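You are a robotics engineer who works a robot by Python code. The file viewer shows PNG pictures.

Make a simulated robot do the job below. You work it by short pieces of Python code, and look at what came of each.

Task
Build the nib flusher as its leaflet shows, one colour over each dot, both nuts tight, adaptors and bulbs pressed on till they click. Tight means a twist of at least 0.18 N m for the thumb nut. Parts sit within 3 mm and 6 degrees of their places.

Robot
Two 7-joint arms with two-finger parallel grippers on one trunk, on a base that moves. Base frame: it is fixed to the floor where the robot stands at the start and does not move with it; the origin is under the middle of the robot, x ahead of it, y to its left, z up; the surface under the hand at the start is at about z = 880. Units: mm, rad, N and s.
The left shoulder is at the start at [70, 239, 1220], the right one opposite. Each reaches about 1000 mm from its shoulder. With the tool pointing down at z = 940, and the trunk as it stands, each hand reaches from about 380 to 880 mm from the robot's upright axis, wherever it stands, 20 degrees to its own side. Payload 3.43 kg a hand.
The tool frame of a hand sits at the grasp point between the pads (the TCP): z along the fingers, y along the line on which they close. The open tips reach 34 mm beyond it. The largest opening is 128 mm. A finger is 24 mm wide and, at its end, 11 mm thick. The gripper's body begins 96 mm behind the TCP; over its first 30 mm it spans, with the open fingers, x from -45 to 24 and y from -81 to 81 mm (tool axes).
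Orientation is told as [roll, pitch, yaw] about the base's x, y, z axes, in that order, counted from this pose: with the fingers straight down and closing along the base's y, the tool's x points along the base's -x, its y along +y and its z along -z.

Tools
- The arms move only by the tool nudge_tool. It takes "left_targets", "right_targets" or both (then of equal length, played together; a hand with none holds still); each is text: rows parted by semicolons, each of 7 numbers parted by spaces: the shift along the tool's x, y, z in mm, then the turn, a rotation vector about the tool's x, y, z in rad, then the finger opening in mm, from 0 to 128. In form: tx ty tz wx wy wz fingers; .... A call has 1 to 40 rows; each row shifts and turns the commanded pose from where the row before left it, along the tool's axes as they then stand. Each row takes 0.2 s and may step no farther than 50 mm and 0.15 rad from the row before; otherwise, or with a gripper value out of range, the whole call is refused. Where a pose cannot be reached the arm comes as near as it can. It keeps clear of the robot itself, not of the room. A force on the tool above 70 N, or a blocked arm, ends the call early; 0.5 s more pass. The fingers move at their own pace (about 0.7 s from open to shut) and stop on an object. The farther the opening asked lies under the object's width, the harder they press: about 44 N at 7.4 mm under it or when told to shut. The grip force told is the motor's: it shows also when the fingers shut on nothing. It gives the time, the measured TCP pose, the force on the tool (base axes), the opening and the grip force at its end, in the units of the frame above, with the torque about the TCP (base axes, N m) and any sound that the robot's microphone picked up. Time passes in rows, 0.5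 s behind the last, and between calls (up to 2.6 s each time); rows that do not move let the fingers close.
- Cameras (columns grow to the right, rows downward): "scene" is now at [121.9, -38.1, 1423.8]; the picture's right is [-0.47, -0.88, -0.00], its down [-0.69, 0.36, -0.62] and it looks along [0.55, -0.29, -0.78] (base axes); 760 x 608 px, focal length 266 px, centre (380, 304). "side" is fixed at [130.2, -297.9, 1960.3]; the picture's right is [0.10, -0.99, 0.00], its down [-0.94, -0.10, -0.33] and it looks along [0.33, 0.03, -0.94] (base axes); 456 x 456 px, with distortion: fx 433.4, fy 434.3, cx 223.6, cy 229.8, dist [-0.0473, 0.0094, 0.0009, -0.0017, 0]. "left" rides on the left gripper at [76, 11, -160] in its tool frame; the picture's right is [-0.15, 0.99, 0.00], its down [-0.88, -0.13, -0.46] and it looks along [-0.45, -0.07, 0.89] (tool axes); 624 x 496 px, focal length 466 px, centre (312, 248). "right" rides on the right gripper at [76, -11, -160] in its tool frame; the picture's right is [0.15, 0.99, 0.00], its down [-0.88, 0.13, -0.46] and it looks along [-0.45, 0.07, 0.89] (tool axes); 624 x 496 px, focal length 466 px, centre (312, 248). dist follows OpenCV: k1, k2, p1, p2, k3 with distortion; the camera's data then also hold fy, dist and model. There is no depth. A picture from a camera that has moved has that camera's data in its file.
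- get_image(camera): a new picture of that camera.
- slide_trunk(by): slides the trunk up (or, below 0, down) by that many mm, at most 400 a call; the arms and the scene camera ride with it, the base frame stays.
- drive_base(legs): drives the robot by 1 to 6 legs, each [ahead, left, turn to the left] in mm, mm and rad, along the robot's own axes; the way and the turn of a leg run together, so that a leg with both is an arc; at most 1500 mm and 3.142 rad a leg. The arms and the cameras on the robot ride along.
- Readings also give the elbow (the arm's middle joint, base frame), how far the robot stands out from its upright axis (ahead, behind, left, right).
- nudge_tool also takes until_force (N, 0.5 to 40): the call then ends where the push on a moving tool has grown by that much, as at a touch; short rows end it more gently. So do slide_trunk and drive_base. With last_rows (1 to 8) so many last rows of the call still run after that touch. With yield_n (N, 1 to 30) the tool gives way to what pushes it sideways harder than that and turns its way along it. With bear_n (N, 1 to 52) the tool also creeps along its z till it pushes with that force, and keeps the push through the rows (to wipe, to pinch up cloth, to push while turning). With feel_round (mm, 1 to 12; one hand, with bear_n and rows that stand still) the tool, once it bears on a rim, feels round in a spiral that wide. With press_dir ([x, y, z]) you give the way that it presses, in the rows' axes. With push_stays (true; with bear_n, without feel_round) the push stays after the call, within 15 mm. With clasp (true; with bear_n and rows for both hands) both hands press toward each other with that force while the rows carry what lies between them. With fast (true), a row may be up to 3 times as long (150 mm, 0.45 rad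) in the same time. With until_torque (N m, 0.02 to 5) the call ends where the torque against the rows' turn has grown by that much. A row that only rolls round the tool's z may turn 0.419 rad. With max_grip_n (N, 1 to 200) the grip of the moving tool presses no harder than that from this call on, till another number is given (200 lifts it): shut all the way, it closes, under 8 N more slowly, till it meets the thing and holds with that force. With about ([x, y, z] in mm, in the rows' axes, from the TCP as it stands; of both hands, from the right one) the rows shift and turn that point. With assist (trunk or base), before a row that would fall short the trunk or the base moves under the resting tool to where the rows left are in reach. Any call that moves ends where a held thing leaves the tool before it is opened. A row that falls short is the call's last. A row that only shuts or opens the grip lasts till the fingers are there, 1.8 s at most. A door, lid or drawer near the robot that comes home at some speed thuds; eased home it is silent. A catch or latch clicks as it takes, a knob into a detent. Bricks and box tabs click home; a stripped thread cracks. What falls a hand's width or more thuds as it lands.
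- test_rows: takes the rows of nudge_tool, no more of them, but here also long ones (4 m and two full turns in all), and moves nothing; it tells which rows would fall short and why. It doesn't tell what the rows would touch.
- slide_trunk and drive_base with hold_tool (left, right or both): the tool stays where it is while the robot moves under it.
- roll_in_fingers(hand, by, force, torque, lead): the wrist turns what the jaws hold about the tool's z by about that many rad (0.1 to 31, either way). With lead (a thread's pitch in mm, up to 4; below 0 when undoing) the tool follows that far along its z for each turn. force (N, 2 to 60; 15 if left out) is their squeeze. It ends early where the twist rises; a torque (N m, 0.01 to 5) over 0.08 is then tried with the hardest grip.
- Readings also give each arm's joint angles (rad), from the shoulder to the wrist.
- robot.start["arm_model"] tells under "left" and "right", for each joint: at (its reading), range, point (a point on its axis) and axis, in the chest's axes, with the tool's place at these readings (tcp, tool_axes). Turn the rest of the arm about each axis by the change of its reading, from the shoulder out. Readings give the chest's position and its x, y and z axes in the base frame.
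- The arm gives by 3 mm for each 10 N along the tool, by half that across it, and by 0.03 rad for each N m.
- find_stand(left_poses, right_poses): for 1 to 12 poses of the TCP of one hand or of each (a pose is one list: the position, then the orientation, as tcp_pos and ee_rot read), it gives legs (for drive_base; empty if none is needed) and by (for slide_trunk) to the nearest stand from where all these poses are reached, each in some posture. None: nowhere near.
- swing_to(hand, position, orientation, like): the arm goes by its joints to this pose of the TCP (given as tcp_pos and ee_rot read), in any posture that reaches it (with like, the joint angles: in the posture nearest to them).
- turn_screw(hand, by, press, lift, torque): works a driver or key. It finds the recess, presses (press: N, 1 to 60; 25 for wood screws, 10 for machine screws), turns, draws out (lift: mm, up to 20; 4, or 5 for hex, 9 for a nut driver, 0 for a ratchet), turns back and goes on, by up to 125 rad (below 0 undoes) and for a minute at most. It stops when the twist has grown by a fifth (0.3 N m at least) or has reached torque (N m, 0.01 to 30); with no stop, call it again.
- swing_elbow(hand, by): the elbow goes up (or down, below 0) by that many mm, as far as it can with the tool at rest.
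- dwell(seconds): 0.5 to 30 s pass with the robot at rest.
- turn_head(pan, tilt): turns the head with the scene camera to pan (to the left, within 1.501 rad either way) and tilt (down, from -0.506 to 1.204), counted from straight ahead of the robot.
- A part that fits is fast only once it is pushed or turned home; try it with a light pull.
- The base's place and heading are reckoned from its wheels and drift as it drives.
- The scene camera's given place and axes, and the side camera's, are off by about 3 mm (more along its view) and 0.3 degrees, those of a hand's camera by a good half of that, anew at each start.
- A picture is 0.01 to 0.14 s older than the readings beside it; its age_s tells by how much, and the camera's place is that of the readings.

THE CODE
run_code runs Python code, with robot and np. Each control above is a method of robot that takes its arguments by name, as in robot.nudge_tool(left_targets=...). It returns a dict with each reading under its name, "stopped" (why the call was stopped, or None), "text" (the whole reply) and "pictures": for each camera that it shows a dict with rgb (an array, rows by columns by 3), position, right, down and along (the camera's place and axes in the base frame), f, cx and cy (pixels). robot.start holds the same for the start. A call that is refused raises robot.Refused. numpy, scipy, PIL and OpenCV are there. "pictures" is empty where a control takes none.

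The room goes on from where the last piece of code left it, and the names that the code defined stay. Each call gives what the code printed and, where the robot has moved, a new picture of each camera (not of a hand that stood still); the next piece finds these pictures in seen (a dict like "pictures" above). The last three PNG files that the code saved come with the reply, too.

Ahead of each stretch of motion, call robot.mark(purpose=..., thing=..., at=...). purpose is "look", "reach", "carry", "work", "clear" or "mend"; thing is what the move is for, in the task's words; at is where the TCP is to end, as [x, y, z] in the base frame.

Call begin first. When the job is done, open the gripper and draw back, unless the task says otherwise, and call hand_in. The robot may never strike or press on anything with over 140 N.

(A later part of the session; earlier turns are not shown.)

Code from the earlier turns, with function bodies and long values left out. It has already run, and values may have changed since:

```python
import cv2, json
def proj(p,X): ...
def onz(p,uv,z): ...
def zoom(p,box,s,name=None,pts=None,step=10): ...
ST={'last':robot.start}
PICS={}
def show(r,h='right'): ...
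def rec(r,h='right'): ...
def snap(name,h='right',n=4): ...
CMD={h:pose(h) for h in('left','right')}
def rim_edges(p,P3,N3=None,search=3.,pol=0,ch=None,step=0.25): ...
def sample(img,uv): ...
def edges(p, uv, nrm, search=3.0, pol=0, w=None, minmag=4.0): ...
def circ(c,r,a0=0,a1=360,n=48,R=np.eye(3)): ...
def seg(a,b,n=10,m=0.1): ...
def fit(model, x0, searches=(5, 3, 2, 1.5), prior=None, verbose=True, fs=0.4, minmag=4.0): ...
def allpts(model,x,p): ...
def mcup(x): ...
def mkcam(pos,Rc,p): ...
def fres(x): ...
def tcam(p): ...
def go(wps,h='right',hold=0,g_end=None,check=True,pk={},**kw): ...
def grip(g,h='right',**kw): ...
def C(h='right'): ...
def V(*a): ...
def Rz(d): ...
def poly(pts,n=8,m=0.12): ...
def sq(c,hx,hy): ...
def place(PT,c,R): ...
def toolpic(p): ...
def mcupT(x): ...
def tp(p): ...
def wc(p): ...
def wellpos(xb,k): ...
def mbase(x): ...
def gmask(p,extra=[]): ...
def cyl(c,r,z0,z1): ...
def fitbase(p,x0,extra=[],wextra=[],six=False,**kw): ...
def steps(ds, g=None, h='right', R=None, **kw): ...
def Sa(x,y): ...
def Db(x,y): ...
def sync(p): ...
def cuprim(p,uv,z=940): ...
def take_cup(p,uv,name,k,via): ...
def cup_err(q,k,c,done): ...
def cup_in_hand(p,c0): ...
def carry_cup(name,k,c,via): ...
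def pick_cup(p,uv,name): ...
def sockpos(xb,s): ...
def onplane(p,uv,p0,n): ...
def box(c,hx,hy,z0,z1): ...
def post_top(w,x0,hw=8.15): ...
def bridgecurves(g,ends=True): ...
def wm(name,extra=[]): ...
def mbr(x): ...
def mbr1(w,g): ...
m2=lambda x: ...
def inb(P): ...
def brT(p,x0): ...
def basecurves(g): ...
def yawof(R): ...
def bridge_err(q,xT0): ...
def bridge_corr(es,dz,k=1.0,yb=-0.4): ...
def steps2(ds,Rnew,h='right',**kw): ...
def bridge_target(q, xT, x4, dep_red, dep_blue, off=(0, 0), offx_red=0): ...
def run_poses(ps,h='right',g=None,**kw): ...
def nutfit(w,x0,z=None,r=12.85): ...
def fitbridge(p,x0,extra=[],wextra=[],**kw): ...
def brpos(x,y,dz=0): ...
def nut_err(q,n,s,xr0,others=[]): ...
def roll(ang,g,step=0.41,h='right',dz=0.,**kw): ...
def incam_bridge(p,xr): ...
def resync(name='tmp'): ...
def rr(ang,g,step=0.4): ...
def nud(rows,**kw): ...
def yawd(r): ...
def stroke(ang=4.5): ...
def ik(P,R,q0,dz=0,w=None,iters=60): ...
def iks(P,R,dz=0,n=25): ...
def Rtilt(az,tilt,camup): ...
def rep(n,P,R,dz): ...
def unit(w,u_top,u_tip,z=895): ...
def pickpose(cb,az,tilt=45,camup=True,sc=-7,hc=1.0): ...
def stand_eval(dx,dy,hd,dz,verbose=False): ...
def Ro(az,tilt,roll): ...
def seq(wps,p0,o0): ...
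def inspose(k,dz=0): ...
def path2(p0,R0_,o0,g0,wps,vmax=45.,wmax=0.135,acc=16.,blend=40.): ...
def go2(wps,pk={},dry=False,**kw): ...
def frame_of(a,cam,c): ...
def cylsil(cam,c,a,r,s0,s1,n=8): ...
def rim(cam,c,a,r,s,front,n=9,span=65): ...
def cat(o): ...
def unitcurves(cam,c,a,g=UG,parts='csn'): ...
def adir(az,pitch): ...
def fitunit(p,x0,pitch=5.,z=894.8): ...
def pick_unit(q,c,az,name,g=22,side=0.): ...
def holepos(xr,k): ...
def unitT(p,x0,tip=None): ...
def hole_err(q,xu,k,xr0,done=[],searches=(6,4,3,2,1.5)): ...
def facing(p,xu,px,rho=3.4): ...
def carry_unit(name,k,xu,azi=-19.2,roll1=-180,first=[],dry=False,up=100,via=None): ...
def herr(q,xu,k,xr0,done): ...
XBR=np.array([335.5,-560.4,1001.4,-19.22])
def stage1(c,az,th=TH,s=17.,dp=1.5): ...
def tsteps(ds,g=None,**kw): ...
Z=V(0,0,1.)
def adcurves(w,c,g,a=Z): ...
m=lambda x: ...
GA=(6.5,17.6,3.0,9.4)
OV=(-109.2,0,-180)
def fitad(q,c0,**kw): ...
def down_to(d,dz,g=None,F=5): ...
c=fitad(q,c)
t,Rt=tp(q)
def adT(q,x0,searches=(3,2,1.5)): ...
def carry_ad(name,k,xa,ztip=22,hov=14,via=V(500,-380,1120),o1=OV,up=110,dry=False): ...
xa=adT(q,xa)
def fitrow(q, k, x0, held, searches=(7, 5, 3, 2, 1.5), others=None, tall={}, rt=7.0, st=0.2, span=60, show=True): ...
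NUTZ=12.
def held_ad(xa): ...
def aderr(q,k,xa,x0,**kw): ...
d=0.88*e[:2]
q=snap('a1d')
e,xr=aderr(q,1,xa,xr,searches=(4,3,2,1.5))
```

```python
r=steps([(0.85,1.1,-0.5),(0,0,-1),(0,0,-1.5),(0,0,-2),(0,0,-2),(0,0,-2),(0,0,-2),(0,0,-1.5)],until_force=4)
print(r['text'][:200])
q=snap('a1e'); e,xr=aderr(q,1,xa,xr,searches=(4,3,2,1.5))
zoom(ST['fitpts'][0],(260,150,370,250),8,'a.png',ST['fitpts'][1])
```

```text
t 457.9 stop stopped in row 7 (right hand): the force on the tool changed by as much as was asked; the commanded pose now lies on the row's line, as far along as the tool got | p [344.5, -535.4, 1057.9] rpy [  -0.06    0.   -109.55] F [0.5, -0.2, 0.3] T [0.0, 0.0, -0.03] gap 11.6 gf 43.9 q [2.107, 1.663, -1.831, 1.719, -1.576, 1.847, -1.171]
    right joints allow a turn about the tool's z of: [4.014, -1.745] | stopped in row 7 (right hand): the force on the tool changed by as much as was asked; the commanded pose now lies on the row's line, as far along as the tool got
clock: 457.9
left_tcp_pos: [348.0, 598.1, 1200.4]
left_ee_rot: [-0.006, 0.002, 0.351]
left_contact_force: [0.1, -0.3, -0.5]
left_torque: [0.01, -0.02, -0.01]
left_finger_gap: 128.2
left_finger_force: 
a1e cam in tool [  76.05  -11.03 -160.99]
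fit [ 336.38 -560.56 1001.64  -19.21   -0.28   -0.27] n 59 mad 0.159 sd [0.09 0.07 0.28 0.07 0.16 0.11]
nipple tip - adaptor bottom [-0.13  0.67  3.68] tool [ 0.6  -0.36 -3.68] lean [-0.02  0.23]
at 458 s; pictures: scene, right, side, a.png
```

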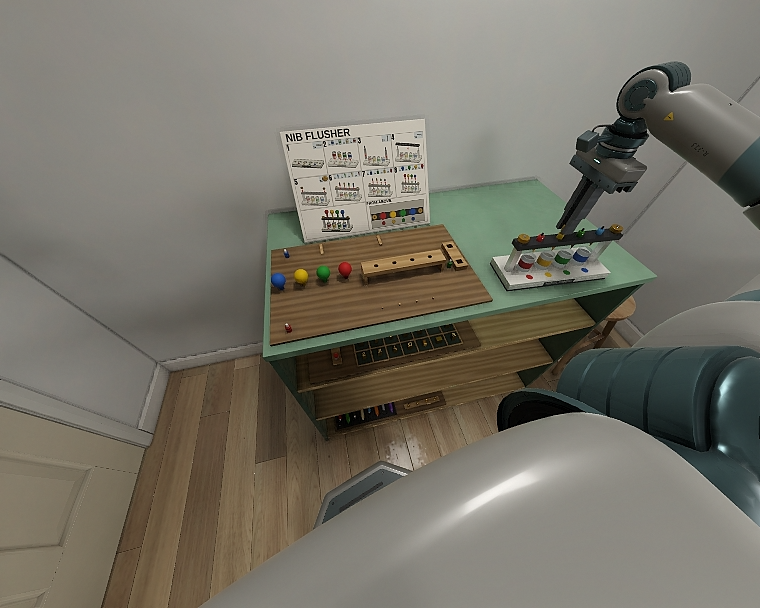

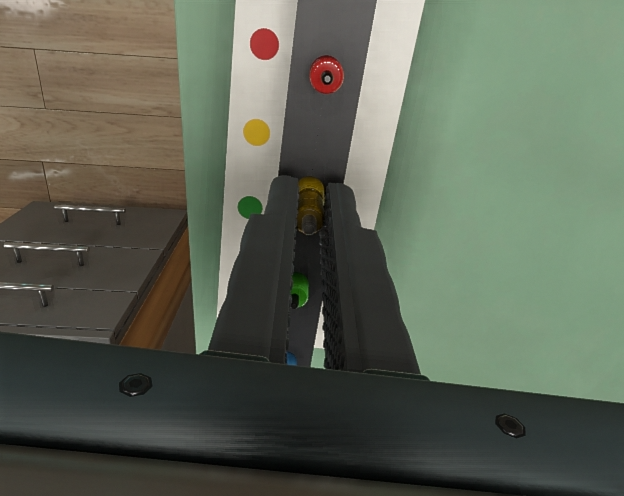

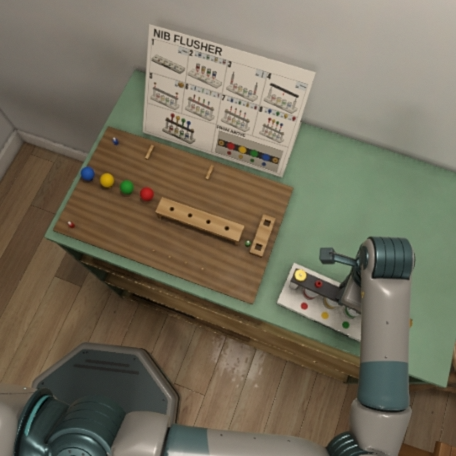

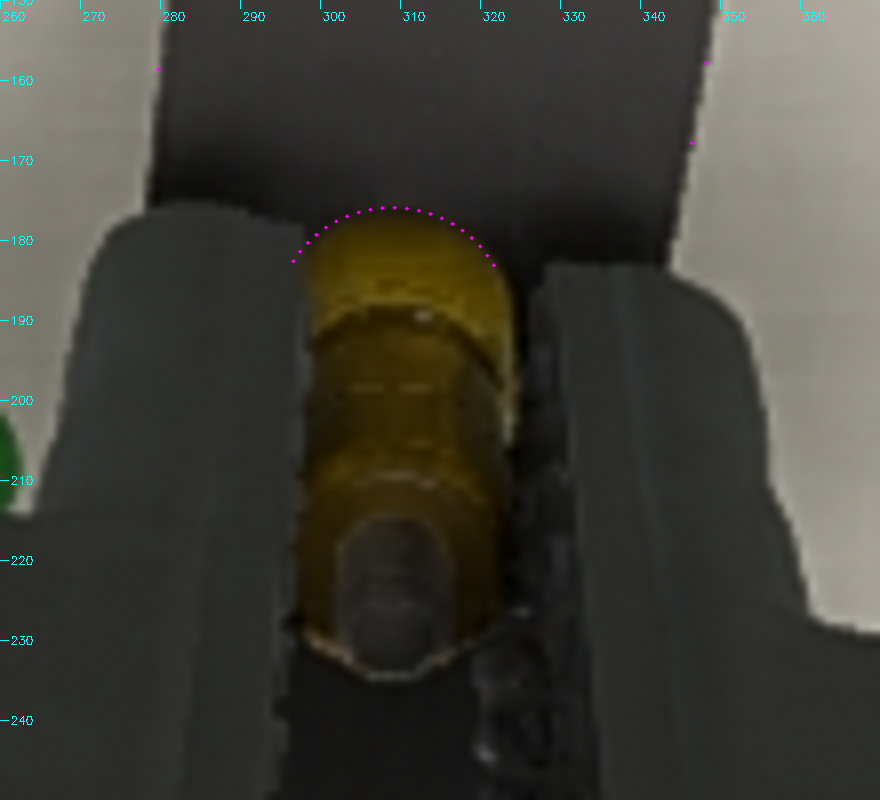

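```python
robot.mark(purpose='work',thing='yellow adaptor',at=(C()-V(0,0,4.3)).tolist())
r=steps([(0,0,-1.5)]*8,until_force=25)
print([l for l in r['text'].split('\n') if not l.startswith(('left','right','chest','trunk','robot','stands','head','clock'))])
q=snap('a1f'); e,xr=aderr(q,1,xa,xr,searches=(4,3,2,1.5)); adT(q,xa)
zoom(ST['fitpts'][0],(260,150,370,250),8,'a.png',ST['fitpts'][1])
```

```text
t 459.8 stop None | p [344.6, -534.6, 1052.9] rpy [   0.11   -0.11 -109.55] F [-1.0, -2.7, 12.5] T [-0.1, 0.01, 0.03] gap 11.6 gf 43.6 q [2.091, 1.667, -1.836, 1.723, -1.583, 1.827, -1.173]
    right joints allow a turn about the tool's z of: [4.014, -1.745] | heard: snap
['heard: snap']
a1f cam in tool [  74.49  -12.24 -159.77]
fit [ 335.22 -561.71 1001.4   -19.17   -0.22   -0.43] n 60 mad 0.147 sd [0.08 0.06 0.23 0.06 0.12 0.09]
nipple tip - adaptor bottom [0.04 0.47 9.39] tool [ 0.44 -0.09 -9.39] lean [ 0.13 -0.14]
fit [-1.79 -0.  ] n 32 mad 0.382 sd [0.1 0.1]
at 460 s; pictures: scene, right, side, a.png
```

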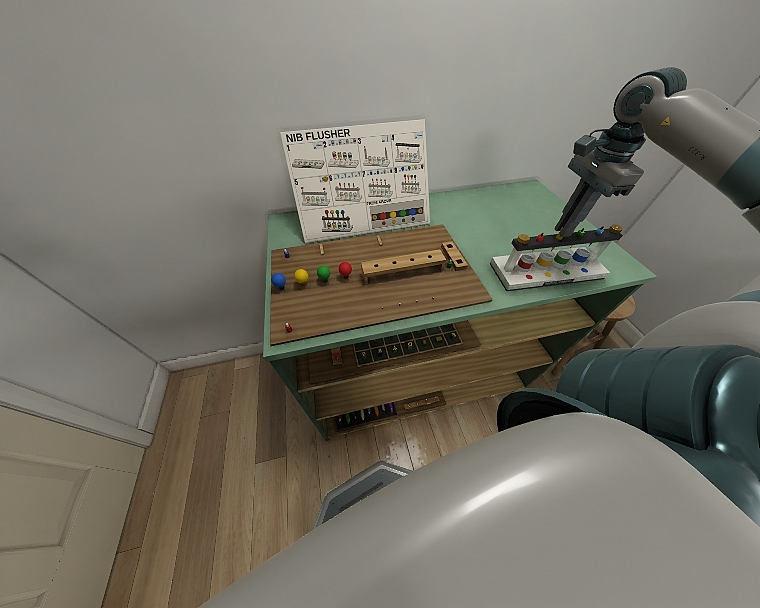

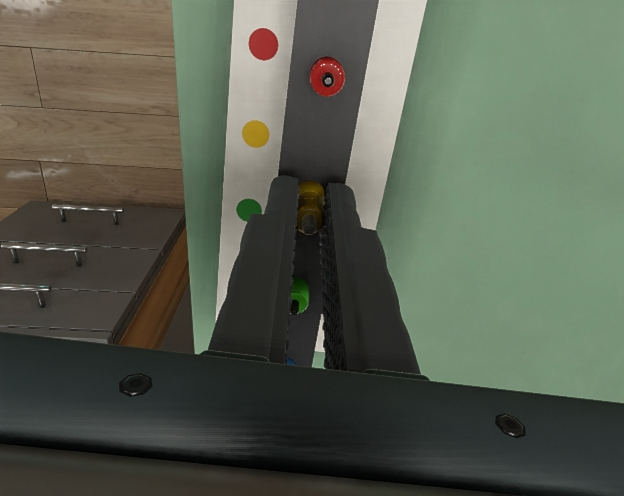

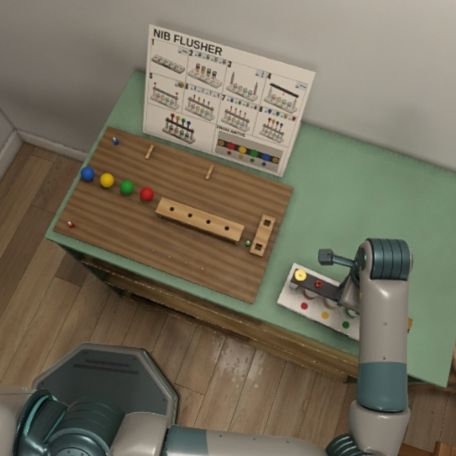

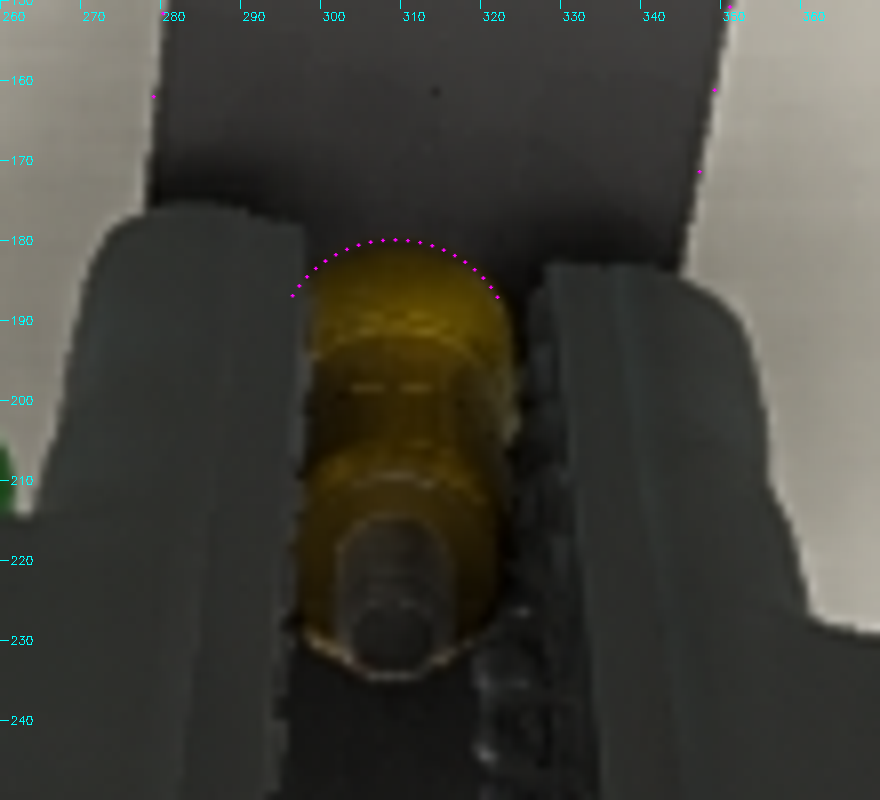

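```python
p_=PICS['u3i']; zoom(p_,(290,105,560,185),5,'a.png'); p_=PICS['u4k']; zoom(p_,(290,45,600,150),4,'b.png'); zoom(PICS['u2h'],(190,105,350,165),8,'c.png',step=5)
```

```text
at 460 s; pictures: a.png, b.png, c.png
```

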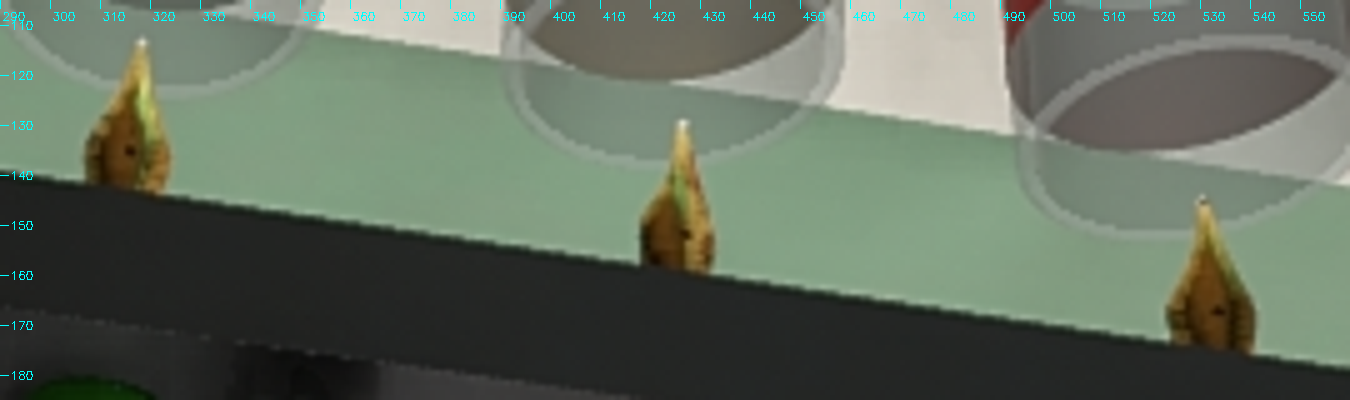

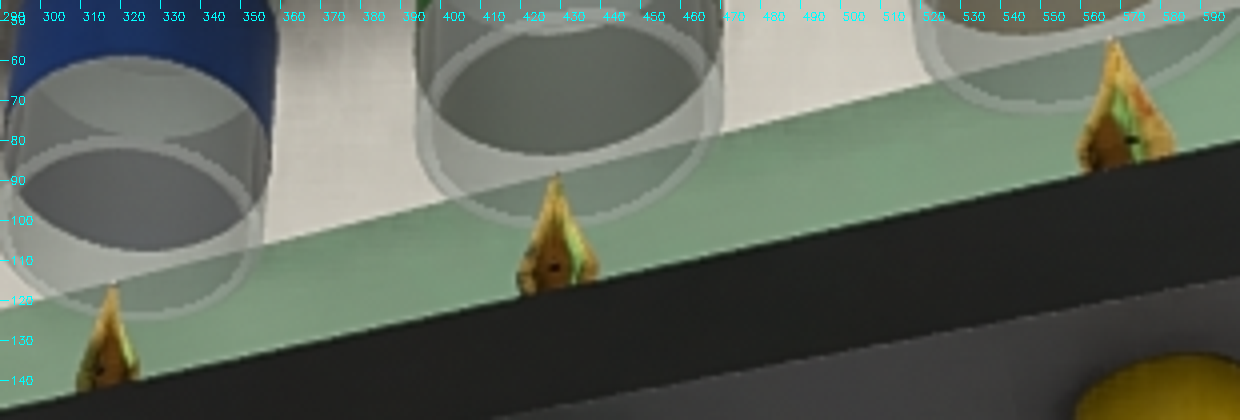

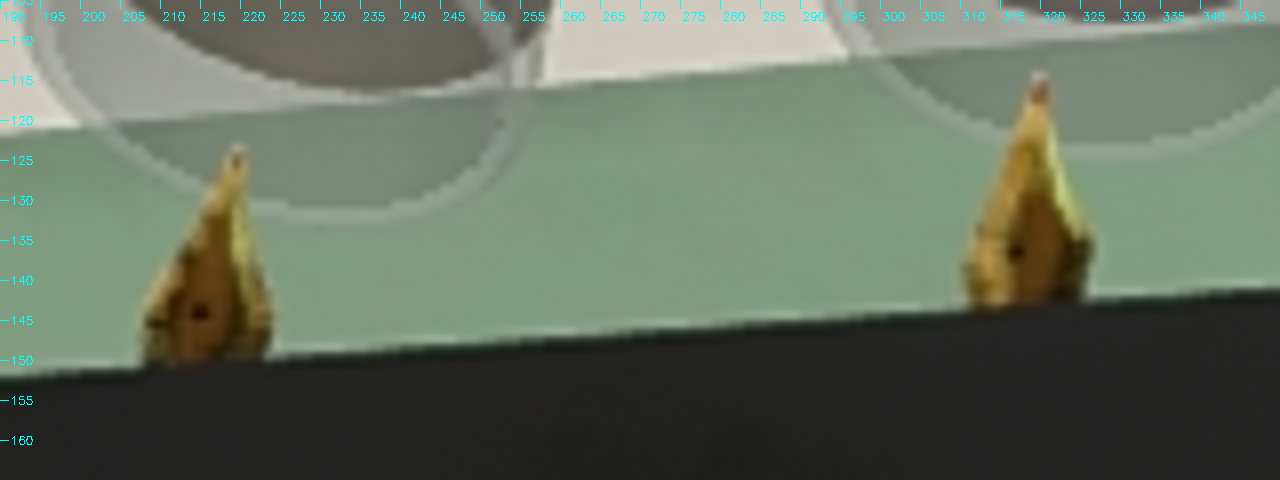

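```python
def pullcheck(xa,tw,up):
    p0,R0_=CMD['right']; pv=p0+R0_@V(xa[0],xa[1],0); ps=[]
    for f,g_ in((0,0.35),(0.15,0.7),(0.5,0.9),(0.85,1),(1,1)):
        Rn=Rz(tw*f)@R0_; ps.append((pv+V(0,0,up*g_)-Rn@V(xa[0],xa[1],0),Rn))
    return run_poses(ps)
print(CMD['right'][0],tp(q)[0])
up=tp(q)[0][2]-CMD['right'][0][2]+3
r=pullcheck(xa,18,up)
q=snap('a1g'); print(tp(q)[0])
zoom(q,(260,150,370,250),8,'a.png')
```

```text
[ 344.5 -535.4 1045.9] [ 344.27 -535.54 1052.36]
t 461.3 stop None | p [343.7, -534.0, 1055.3] rpy [ -0.23   0.06 -91.67] F [0.4, -0.8, 0.7] T [-0.02, -0.05, 0.01] gap 11.6 gf 43.8 q [2.07, 1.665, -1.803, 1.726, -1.574, 1.843, -1.475]
    right joints allow a turn about the tool's z of: [4.363, -1.396]
a1g cam in tool [  77.8   -10.82 -162.58]
[ 344.6  -531.79 1057.55]
at 461 s; pictures: scene, right, side, a.png
```

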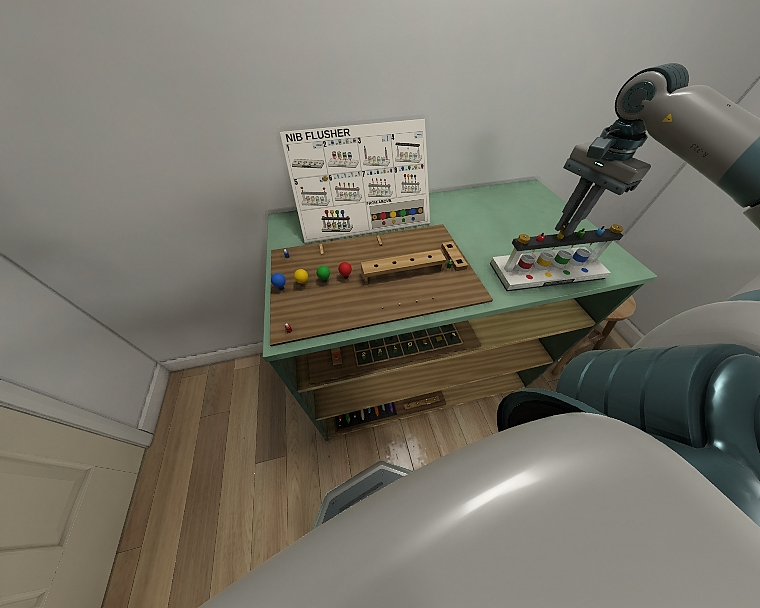

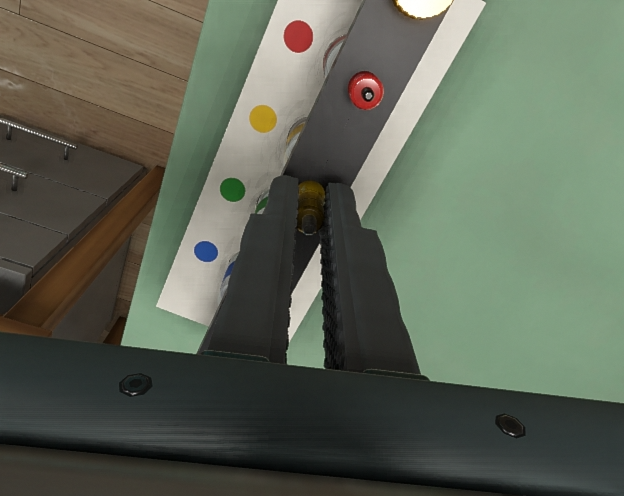

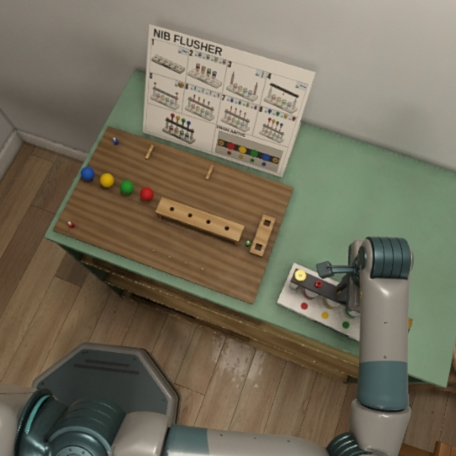

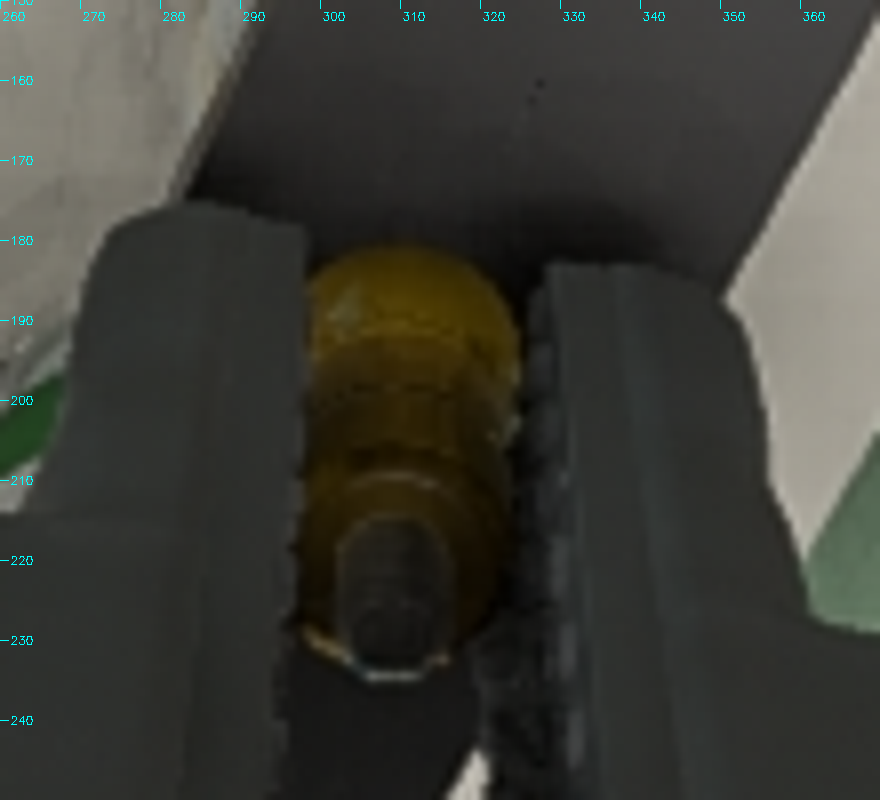

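```python
w2=wc(PICS['p2b']); cg=onz(w2,(393.3,36),905.6); xb=adir(-14.5,0); yb=adir(75.5,0)
print(cg,[((onz(w2,p,z)-cg)@yb).round(1) for p,z in(((368,37),902),((356,100),902),((432,37),888),((457,37),933),((440,100),933))])
w3=wc(PICS['c2a']); A_=onz(w3,(145.5,200.5),888); print('holder top z',onplane(w3,(137.5,210),A_,xb))
def letgo(name,dz=3.,g=24):
    robot.mark(purpose='clear',thing=name,at=(C()+V(0,0,60)).tolist())
    return steps([(0,0,-dz*0.6),(0,0,-dz*0.4),(0,0,0),(0,0,0)],g=[0,0,0,g])
r=letgo('yellow adaptor',3.3)
q=snap('a1h'); zoom(q,(260,150,370,250),8,'b.png'); sync(q); ST['o']=(-109.2+18,0,-180)
P=V(cg[0]+0.5,cg[1]+2,926.)+3*yb; o1=(-104.5,0,-180)
robot.mark(purpose='reach',thing='green adaptor',at=P.tolist())
go2([(C()+V(0,0,62),ST['o'],24),(P+V(-30,-40,170),o1,24),(P+V(0,0,100),o1,24),(P+V(0,0,48),o1,24)],pk=dict(acc=13))
q=snap('a2a'); zoom(q,(240,90,400,250),6,'a.png')
```

```text
[ 475.29 -324.06  905.6 ] [np.float64(-11.5), np.float64(-11.6), np.float64(22.8), np.float64(22.4), np.float64(22.4)]
holder top z [ 451.85 -330.32  903.08]
t 462.4 stop None | p [344.3, -532.7, 1052.2] rpy [ -0.06  -0.11 -91.79] F [0.4, -0.6, 0.0] T [0.0, -0.03, -0.01] gap 24.6 gf 0.0 q [2.063, 1.667, -1.806, 1.73, -1.58, 1.829, -1.477]
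    right joints allow a turn about the tool's z of: [4.363, -1.396]
a1h cam in tool [  73.99  -10.58 -160.34]
13 rows; every row is in reach
t 465.6 stop None | p [474.6, -318.2, 974.6] rpy [  -0.23    0.17 -104.68] F [0.6, -0.1, 0.1] T [0.01, -0.01, -0.05] gap 24.6 gf 0.0 q [1.826, 1.248, -1.901, 1.89, -1.518, 1.461, -0.689]
    right joints allow a turn about the tool's z of: [3.665, -2.269]
a2a cam in tool [  77.82  -10.46 -160.03]
at 466 s; pictures: scene, right, side, b.png, a.png
```

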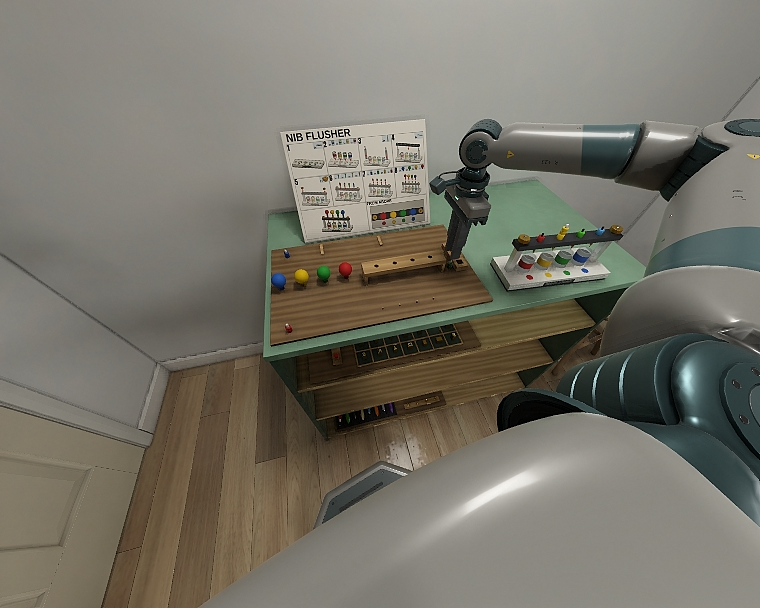

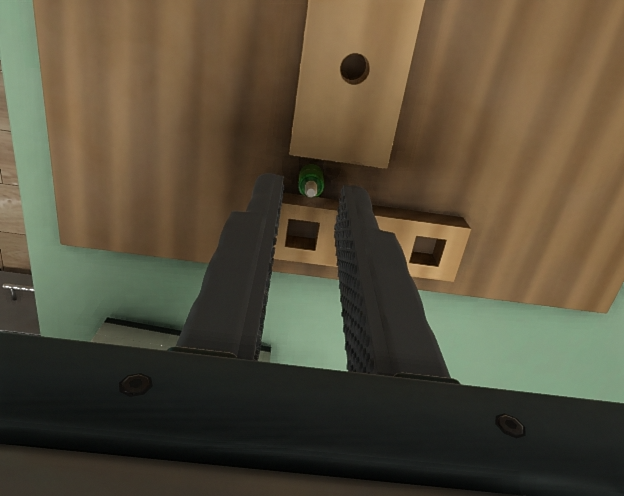

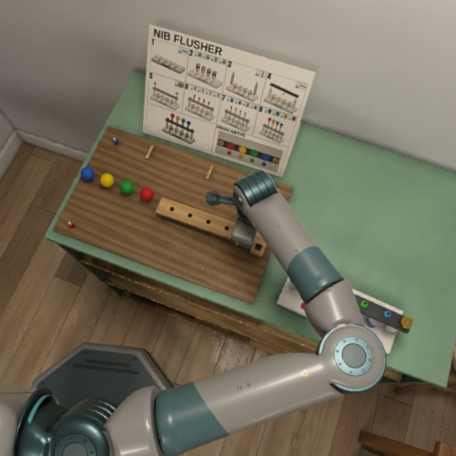

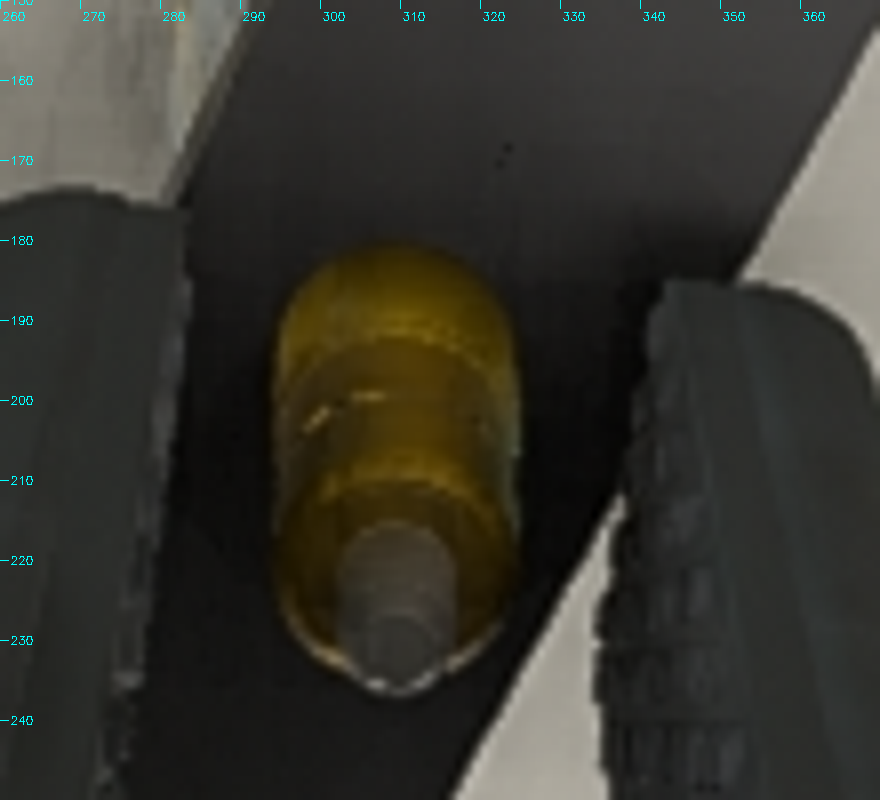

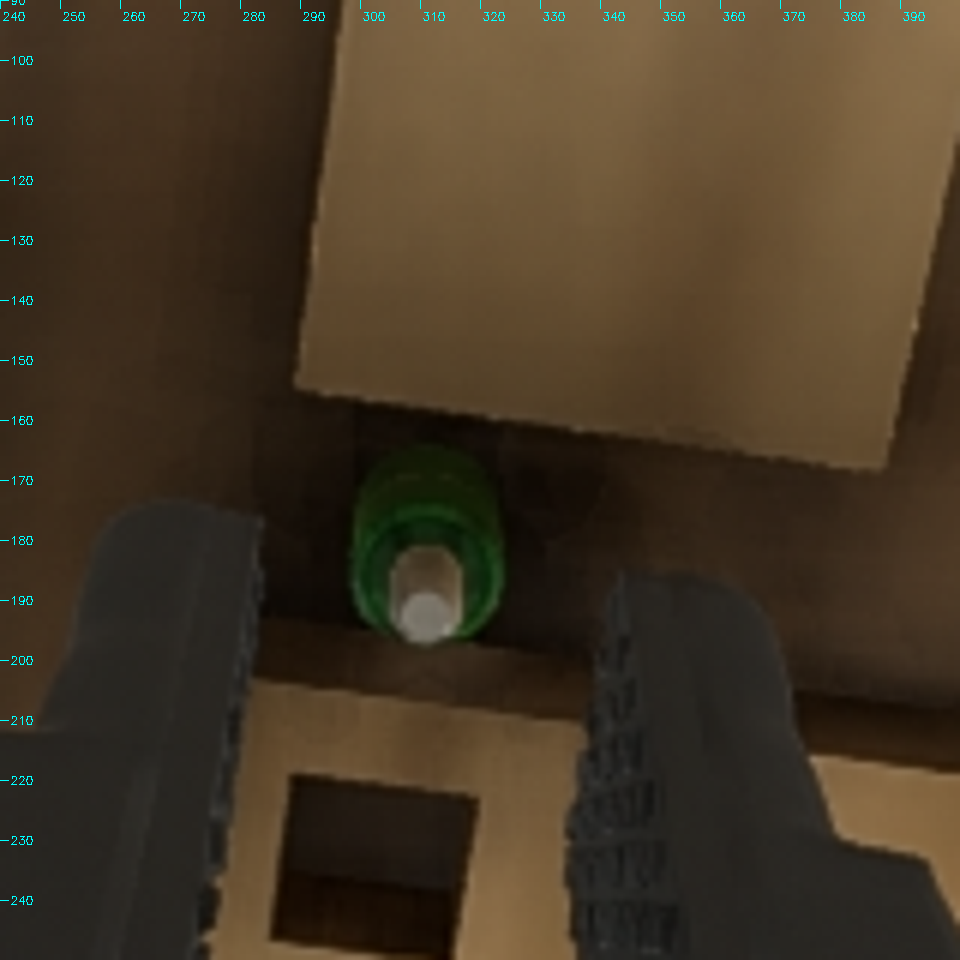

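```python
c=fitad(q,onz(wc(q),(311.3,185.5),905.6),searches=(3,2,1.5)); t,Rt=tp(q); d=(c-t)@Rt; w=wc(q)
print(d,[((onz(w,p,z)-t)@Rt).round(1) for p,z in(((290,154.5),933),((387,168.5),933),((283,203),903),((336,210),903))])
r=down_to(d+V(4.3,0,0),d[2]-38,g=24)
q=snap('a2b'); c=fitad(q,c,searches=(5,3,2,1.5)); t,Rt=tp(q); print((c-t)@Rt)
zoom(ST['fitpts'][0],(260,150,370,250),8,'a.png',ST['fitpts'][1])
```

```text
fit [ 476.08 -320.06] n 42 mad 0.199 sd [0.04 0.06]
[-3.45  1.05 86.45] [array([ 19.3, -11.6,  41.5]), array([19.2, 31.8, 41.3]), array([-15.7, -12.2,  71.5]), array([-15.6,  16.1,  71.4])]
t 468.1 stop None | p [478.2, -316.7, 926.8] rpy [  -0.23    0.17 -104.68] F [0.0, -0.8, -0.5] T [0.01, -0.02, 0.03] gap 24.6 gf 0.0 q [1.777, 1.23, -1.972, 1.876, -1.564, 1.353, -0.684]
    right joints allow a turn about the tool's z of: [3.665, -2.269]
a2b cam in tool [  75.48  -11.5  -160.63]
fit [ 476.26 -321.2 ] n 44 mad 0.29 sd [0.07 0.09]
[-4.41 -0.56 39.27]
at 468 s; pictures: scene, right, side, a.png
```

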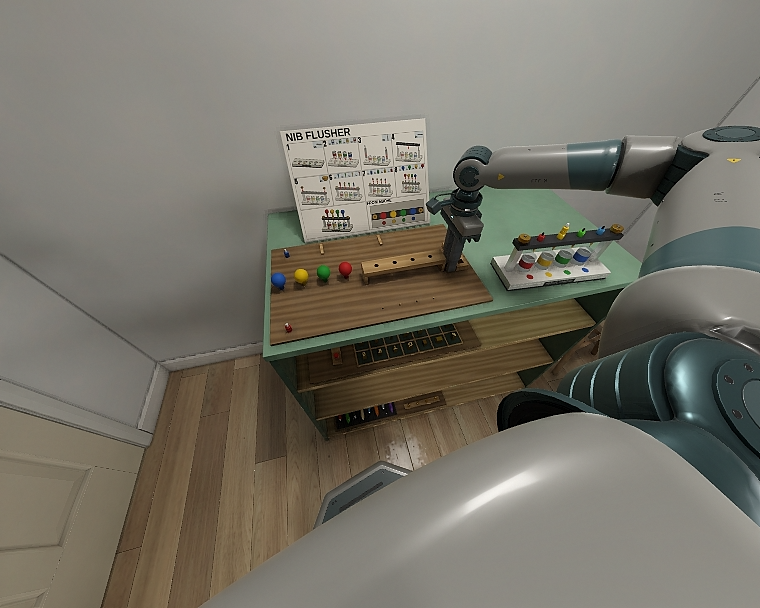

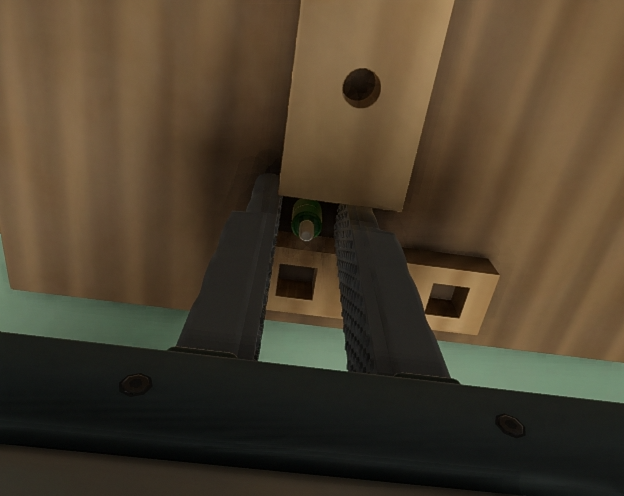

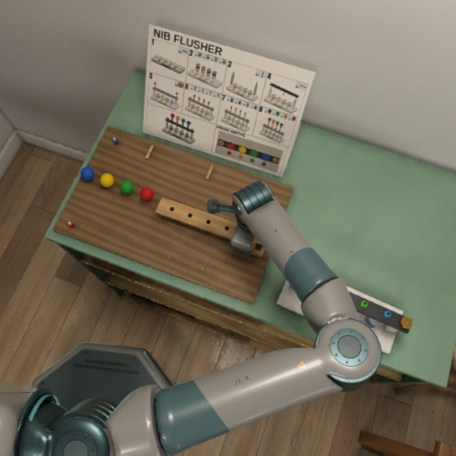

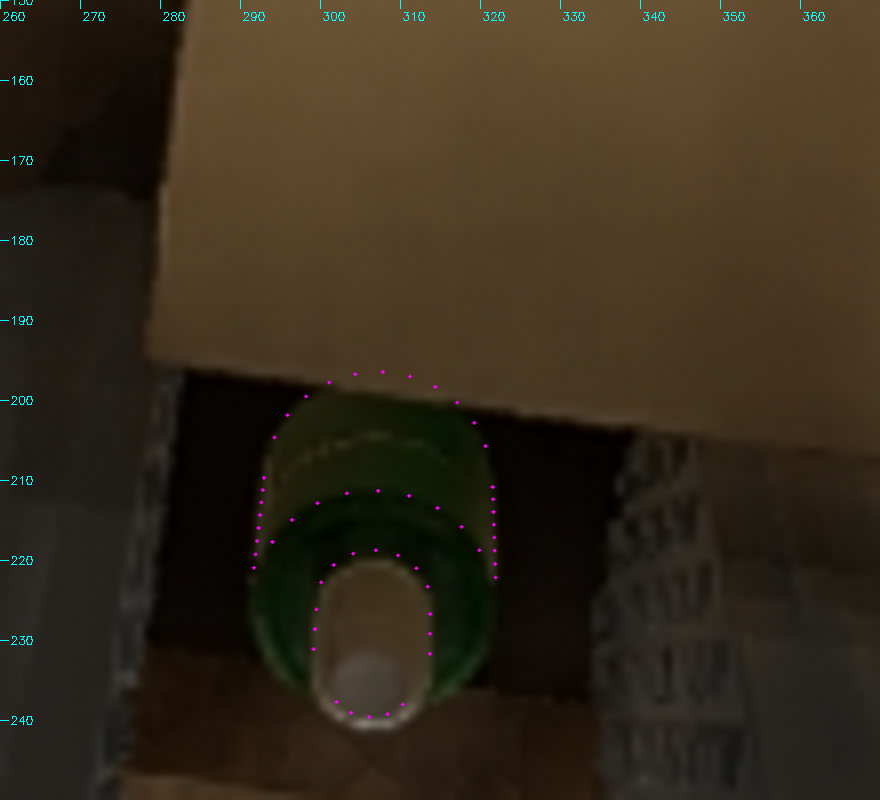

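```python
xa=(c-t)@Rt; xa[2]=38.8
r=grip(0,max_grip_n=40)
q=snap('a2c'); sync(q); xa=V(-4.7,0,38.8)
q=carry_ad('green adaptor',2,xa,via=None,up=160)
xa=adT(q,xa)
zoom(toolpic(q),(260,150,370,250),8,'b.png',ST['upts'])
e,xr=aderr(q,2,xa,XBR,others=[0,3],tall={1:(8,42)})
zoom(ST['fitpts'][0],(230,20,420,310),4,'a.png',ST['fitpts'][1])
```

```text
t 468.7 stop None | p [477.8, -317.0, 926.7] rpy [  -0.23    0.17 -104.68] F [0.2, 0.1, -0.8] T [-0.03, 0.01, 0.02] gap 12.0 gf 44.0 q [1.777, 1.23, -1.97, 1.876, -1.564, 1.354, -0.686]
    right joints allow a turn about the tool's z of: [3.665, -2.269]
a2c cam in tool [  75.5   -11.41 -160.63]
15 rows; every row is in reach
t 472.2 stop None | p [326.8, -582.6, 1075.1] rpy [  -0.29    0.17 -109.43] F [-0.1, 0.7, 0.2] T [0.01, -0.02, -0.01] gap 12.0 gf 43.8 q [2.002, 1.676, -1.67, 1.592, -1.607, 1.902, -1.319]
    right joints allow a turn about the tool's z of: [4.189, -1.571]
green adaptor_h cam in tool [  77.26  -12.2  -159.81]
fit [-4.92 -0.05] n 28 mad 0.17 sd [0.06 0.03]
fit [ 336.16 -559.84 1001.09  -19.13   -0.19    0.09] n 49 mad 0.096 sd [0.03 0.1  0.15 0.04 0.07 0.08]
nipple tip - adaptor bottom [  1.63   0.32 -12.77] tool [ 0.81  1.48 12.77] lean [-0.15  0.2 ]
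at 472 s; pictures: scene, right, side, b.png, a.png
```

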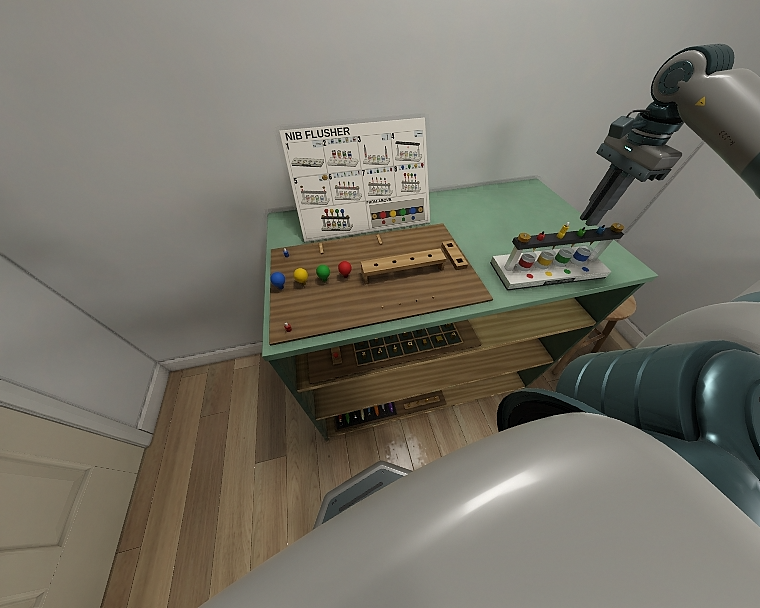

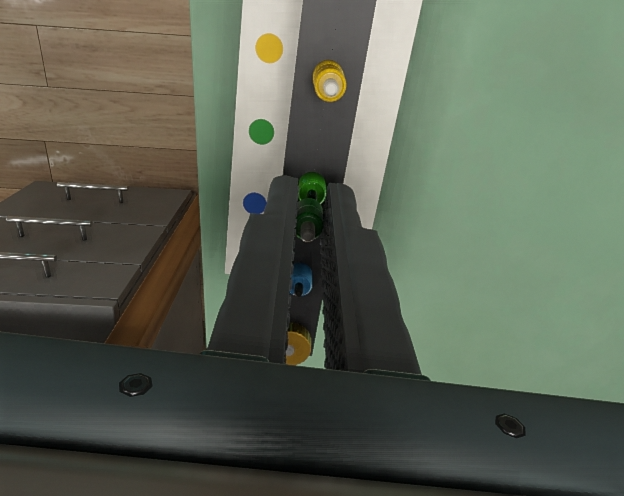

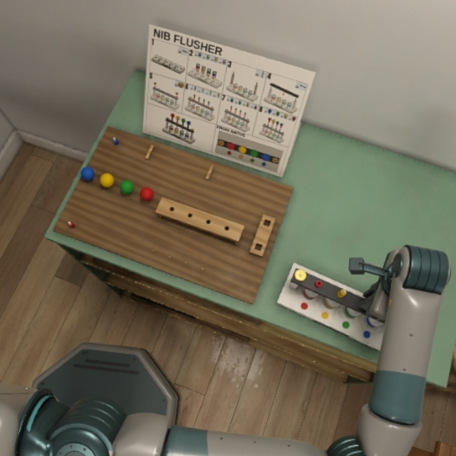

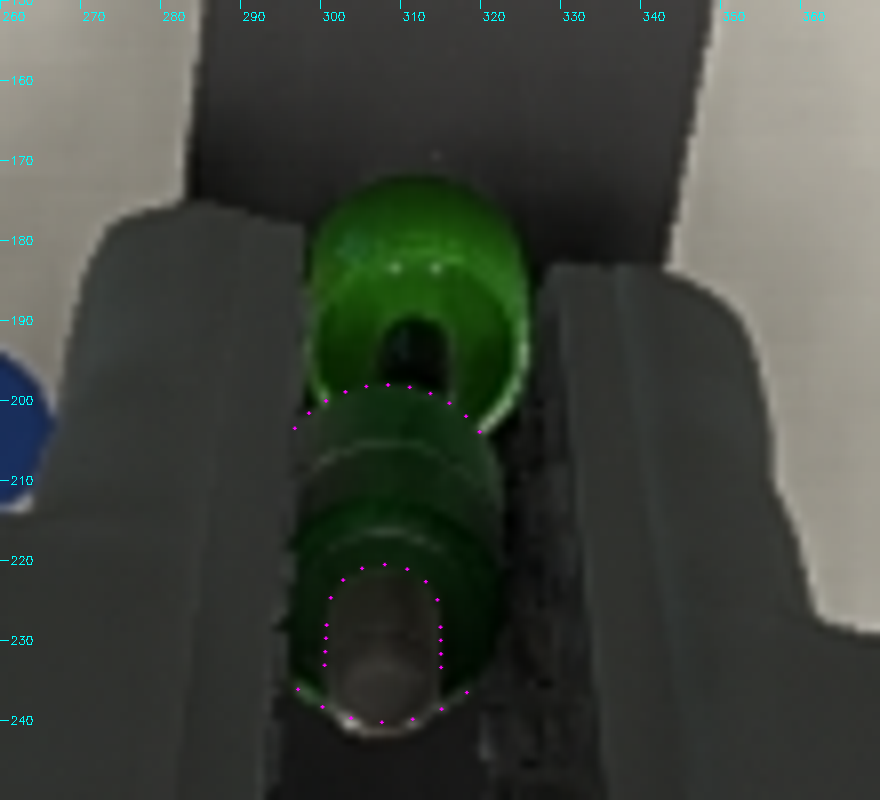

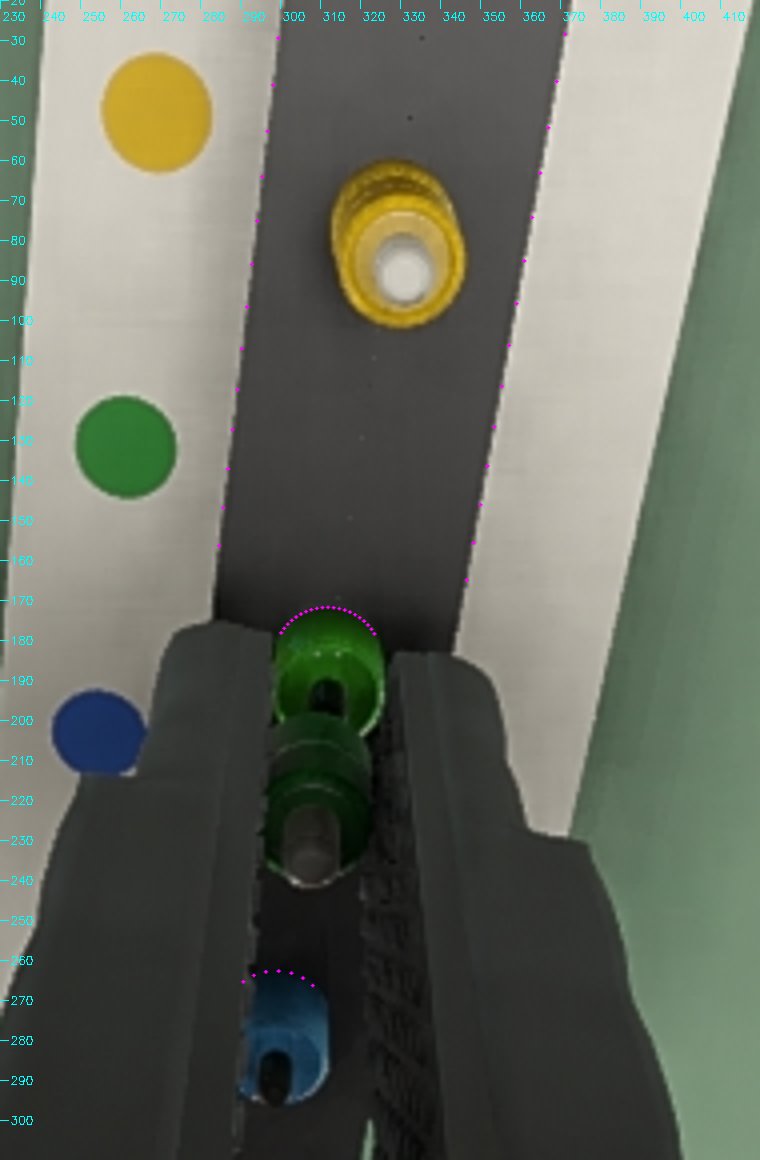

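```python
def seat(q,e,xr,k,xa,err,nm,stop_above=3.,**kw):
    d=0.85*e[:2]; h=-e[2]-stop_above
    r=steps([(d[0]*0.55,d[1]*0.55,-h*0.2),(d[0]*0.35,d[1]*0.35,-h*0.3),(d[0]*0.1,d[1]*0.1,-h*0.3),(0,0,-h*0.2)],until_force=4)
    q=snap(nm+'d'); e,xr=err(q,k,xa,xr,searches=(5,3,2,1.5),**kw)
    if r['stopped'] or np.linalg.norm(e[:2])>3: return q,e,xr
    d=0.85*e[:2]; h=-e[2]
    r=steps([(d[0],d[1],-0.5),(0,0,-1),(0,0,-1.5)]+[(0,0,-2)]*int(np.ceil((h+4.5)/2)),until_force=4)
    q=snap(nm+'e'); e,xr=err(q,k,xa,xr,searches=(4,3,2,1.5),**kw)
    return q,e,xr
kw2=dict(others=[0,3],tall={1:(8,42)})
q,e,xr=seat(q,e,xr,2,xa,aderr,'a2',**kw2)
zoom(ST['fitpts'][0],(260,150,370,250),8,'a.png',ST['fitpts'][1])
```

```text
t 473.4 stop None | p [327.9, -582.1, 1065.6] rpy [  -0.29    0.17 -109.43] F [0.4, 0.9, 1.1] T [0.0, -0.01, 0.0] gap 12.0 gf 44.0 q [1.988, 1.681, -1.681, 1.595, -1.607, 1.878, -1.319]
    right joints allow a turn about the tool's z of: [4.189, -1.571]
a2d cam in tool [  75.    -11.4  -160.52]
fit [ 336.75 -561.45 1001.48  -19.22   -0.05    0.11] n 47 mad 0.109 sd [0.04 0.12 0.18 0.04 0.06 0.09]
nipple tip - adaptor bottom [ 1.17  0.65 -3.58] tool [1.   0.9  3.58] lean [-0.1   0.19]
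t 475.5 stop stopped in row 8 (right hand): the force on the tool changed by as much as was asked; the commanded pose now lies on the row's line, as far along as the tool got | p [328.0, -582.7, 1058.2] rpy [  -0.29    0.17 -109.43] F [0.2, 0.0, 0.2] T [0.01, 0.03, -0.01] gap 12.0 gf 43.8 q [1.972, 1.682, -1.686, 1.597, -1.606, 1.857, -1.319]
    right joints allow a turn about the tool's z of: [4.189, -1.571] | stopped in row 8 (right hand): the force on the tool changed by as much as was asked; the commanded pose now lies on the row's line, as far along as the tool got
a2e cam in tool [  76.54  -11.84 -160.01]
fit [ 335.52 -560.73 1001.31  -19.22    0.07    0.16] n 45 mad 0.099 sd [0.04 0.12 0.15 0.04 0.06 0.11]
nipple tip - adaptor bottom [0.12 0.46 4.11] tool [ 0.48 -0.06 -4.11] lean [-0.2   0.18]
at 475 s; pictures: scene, right, side, a.png
```

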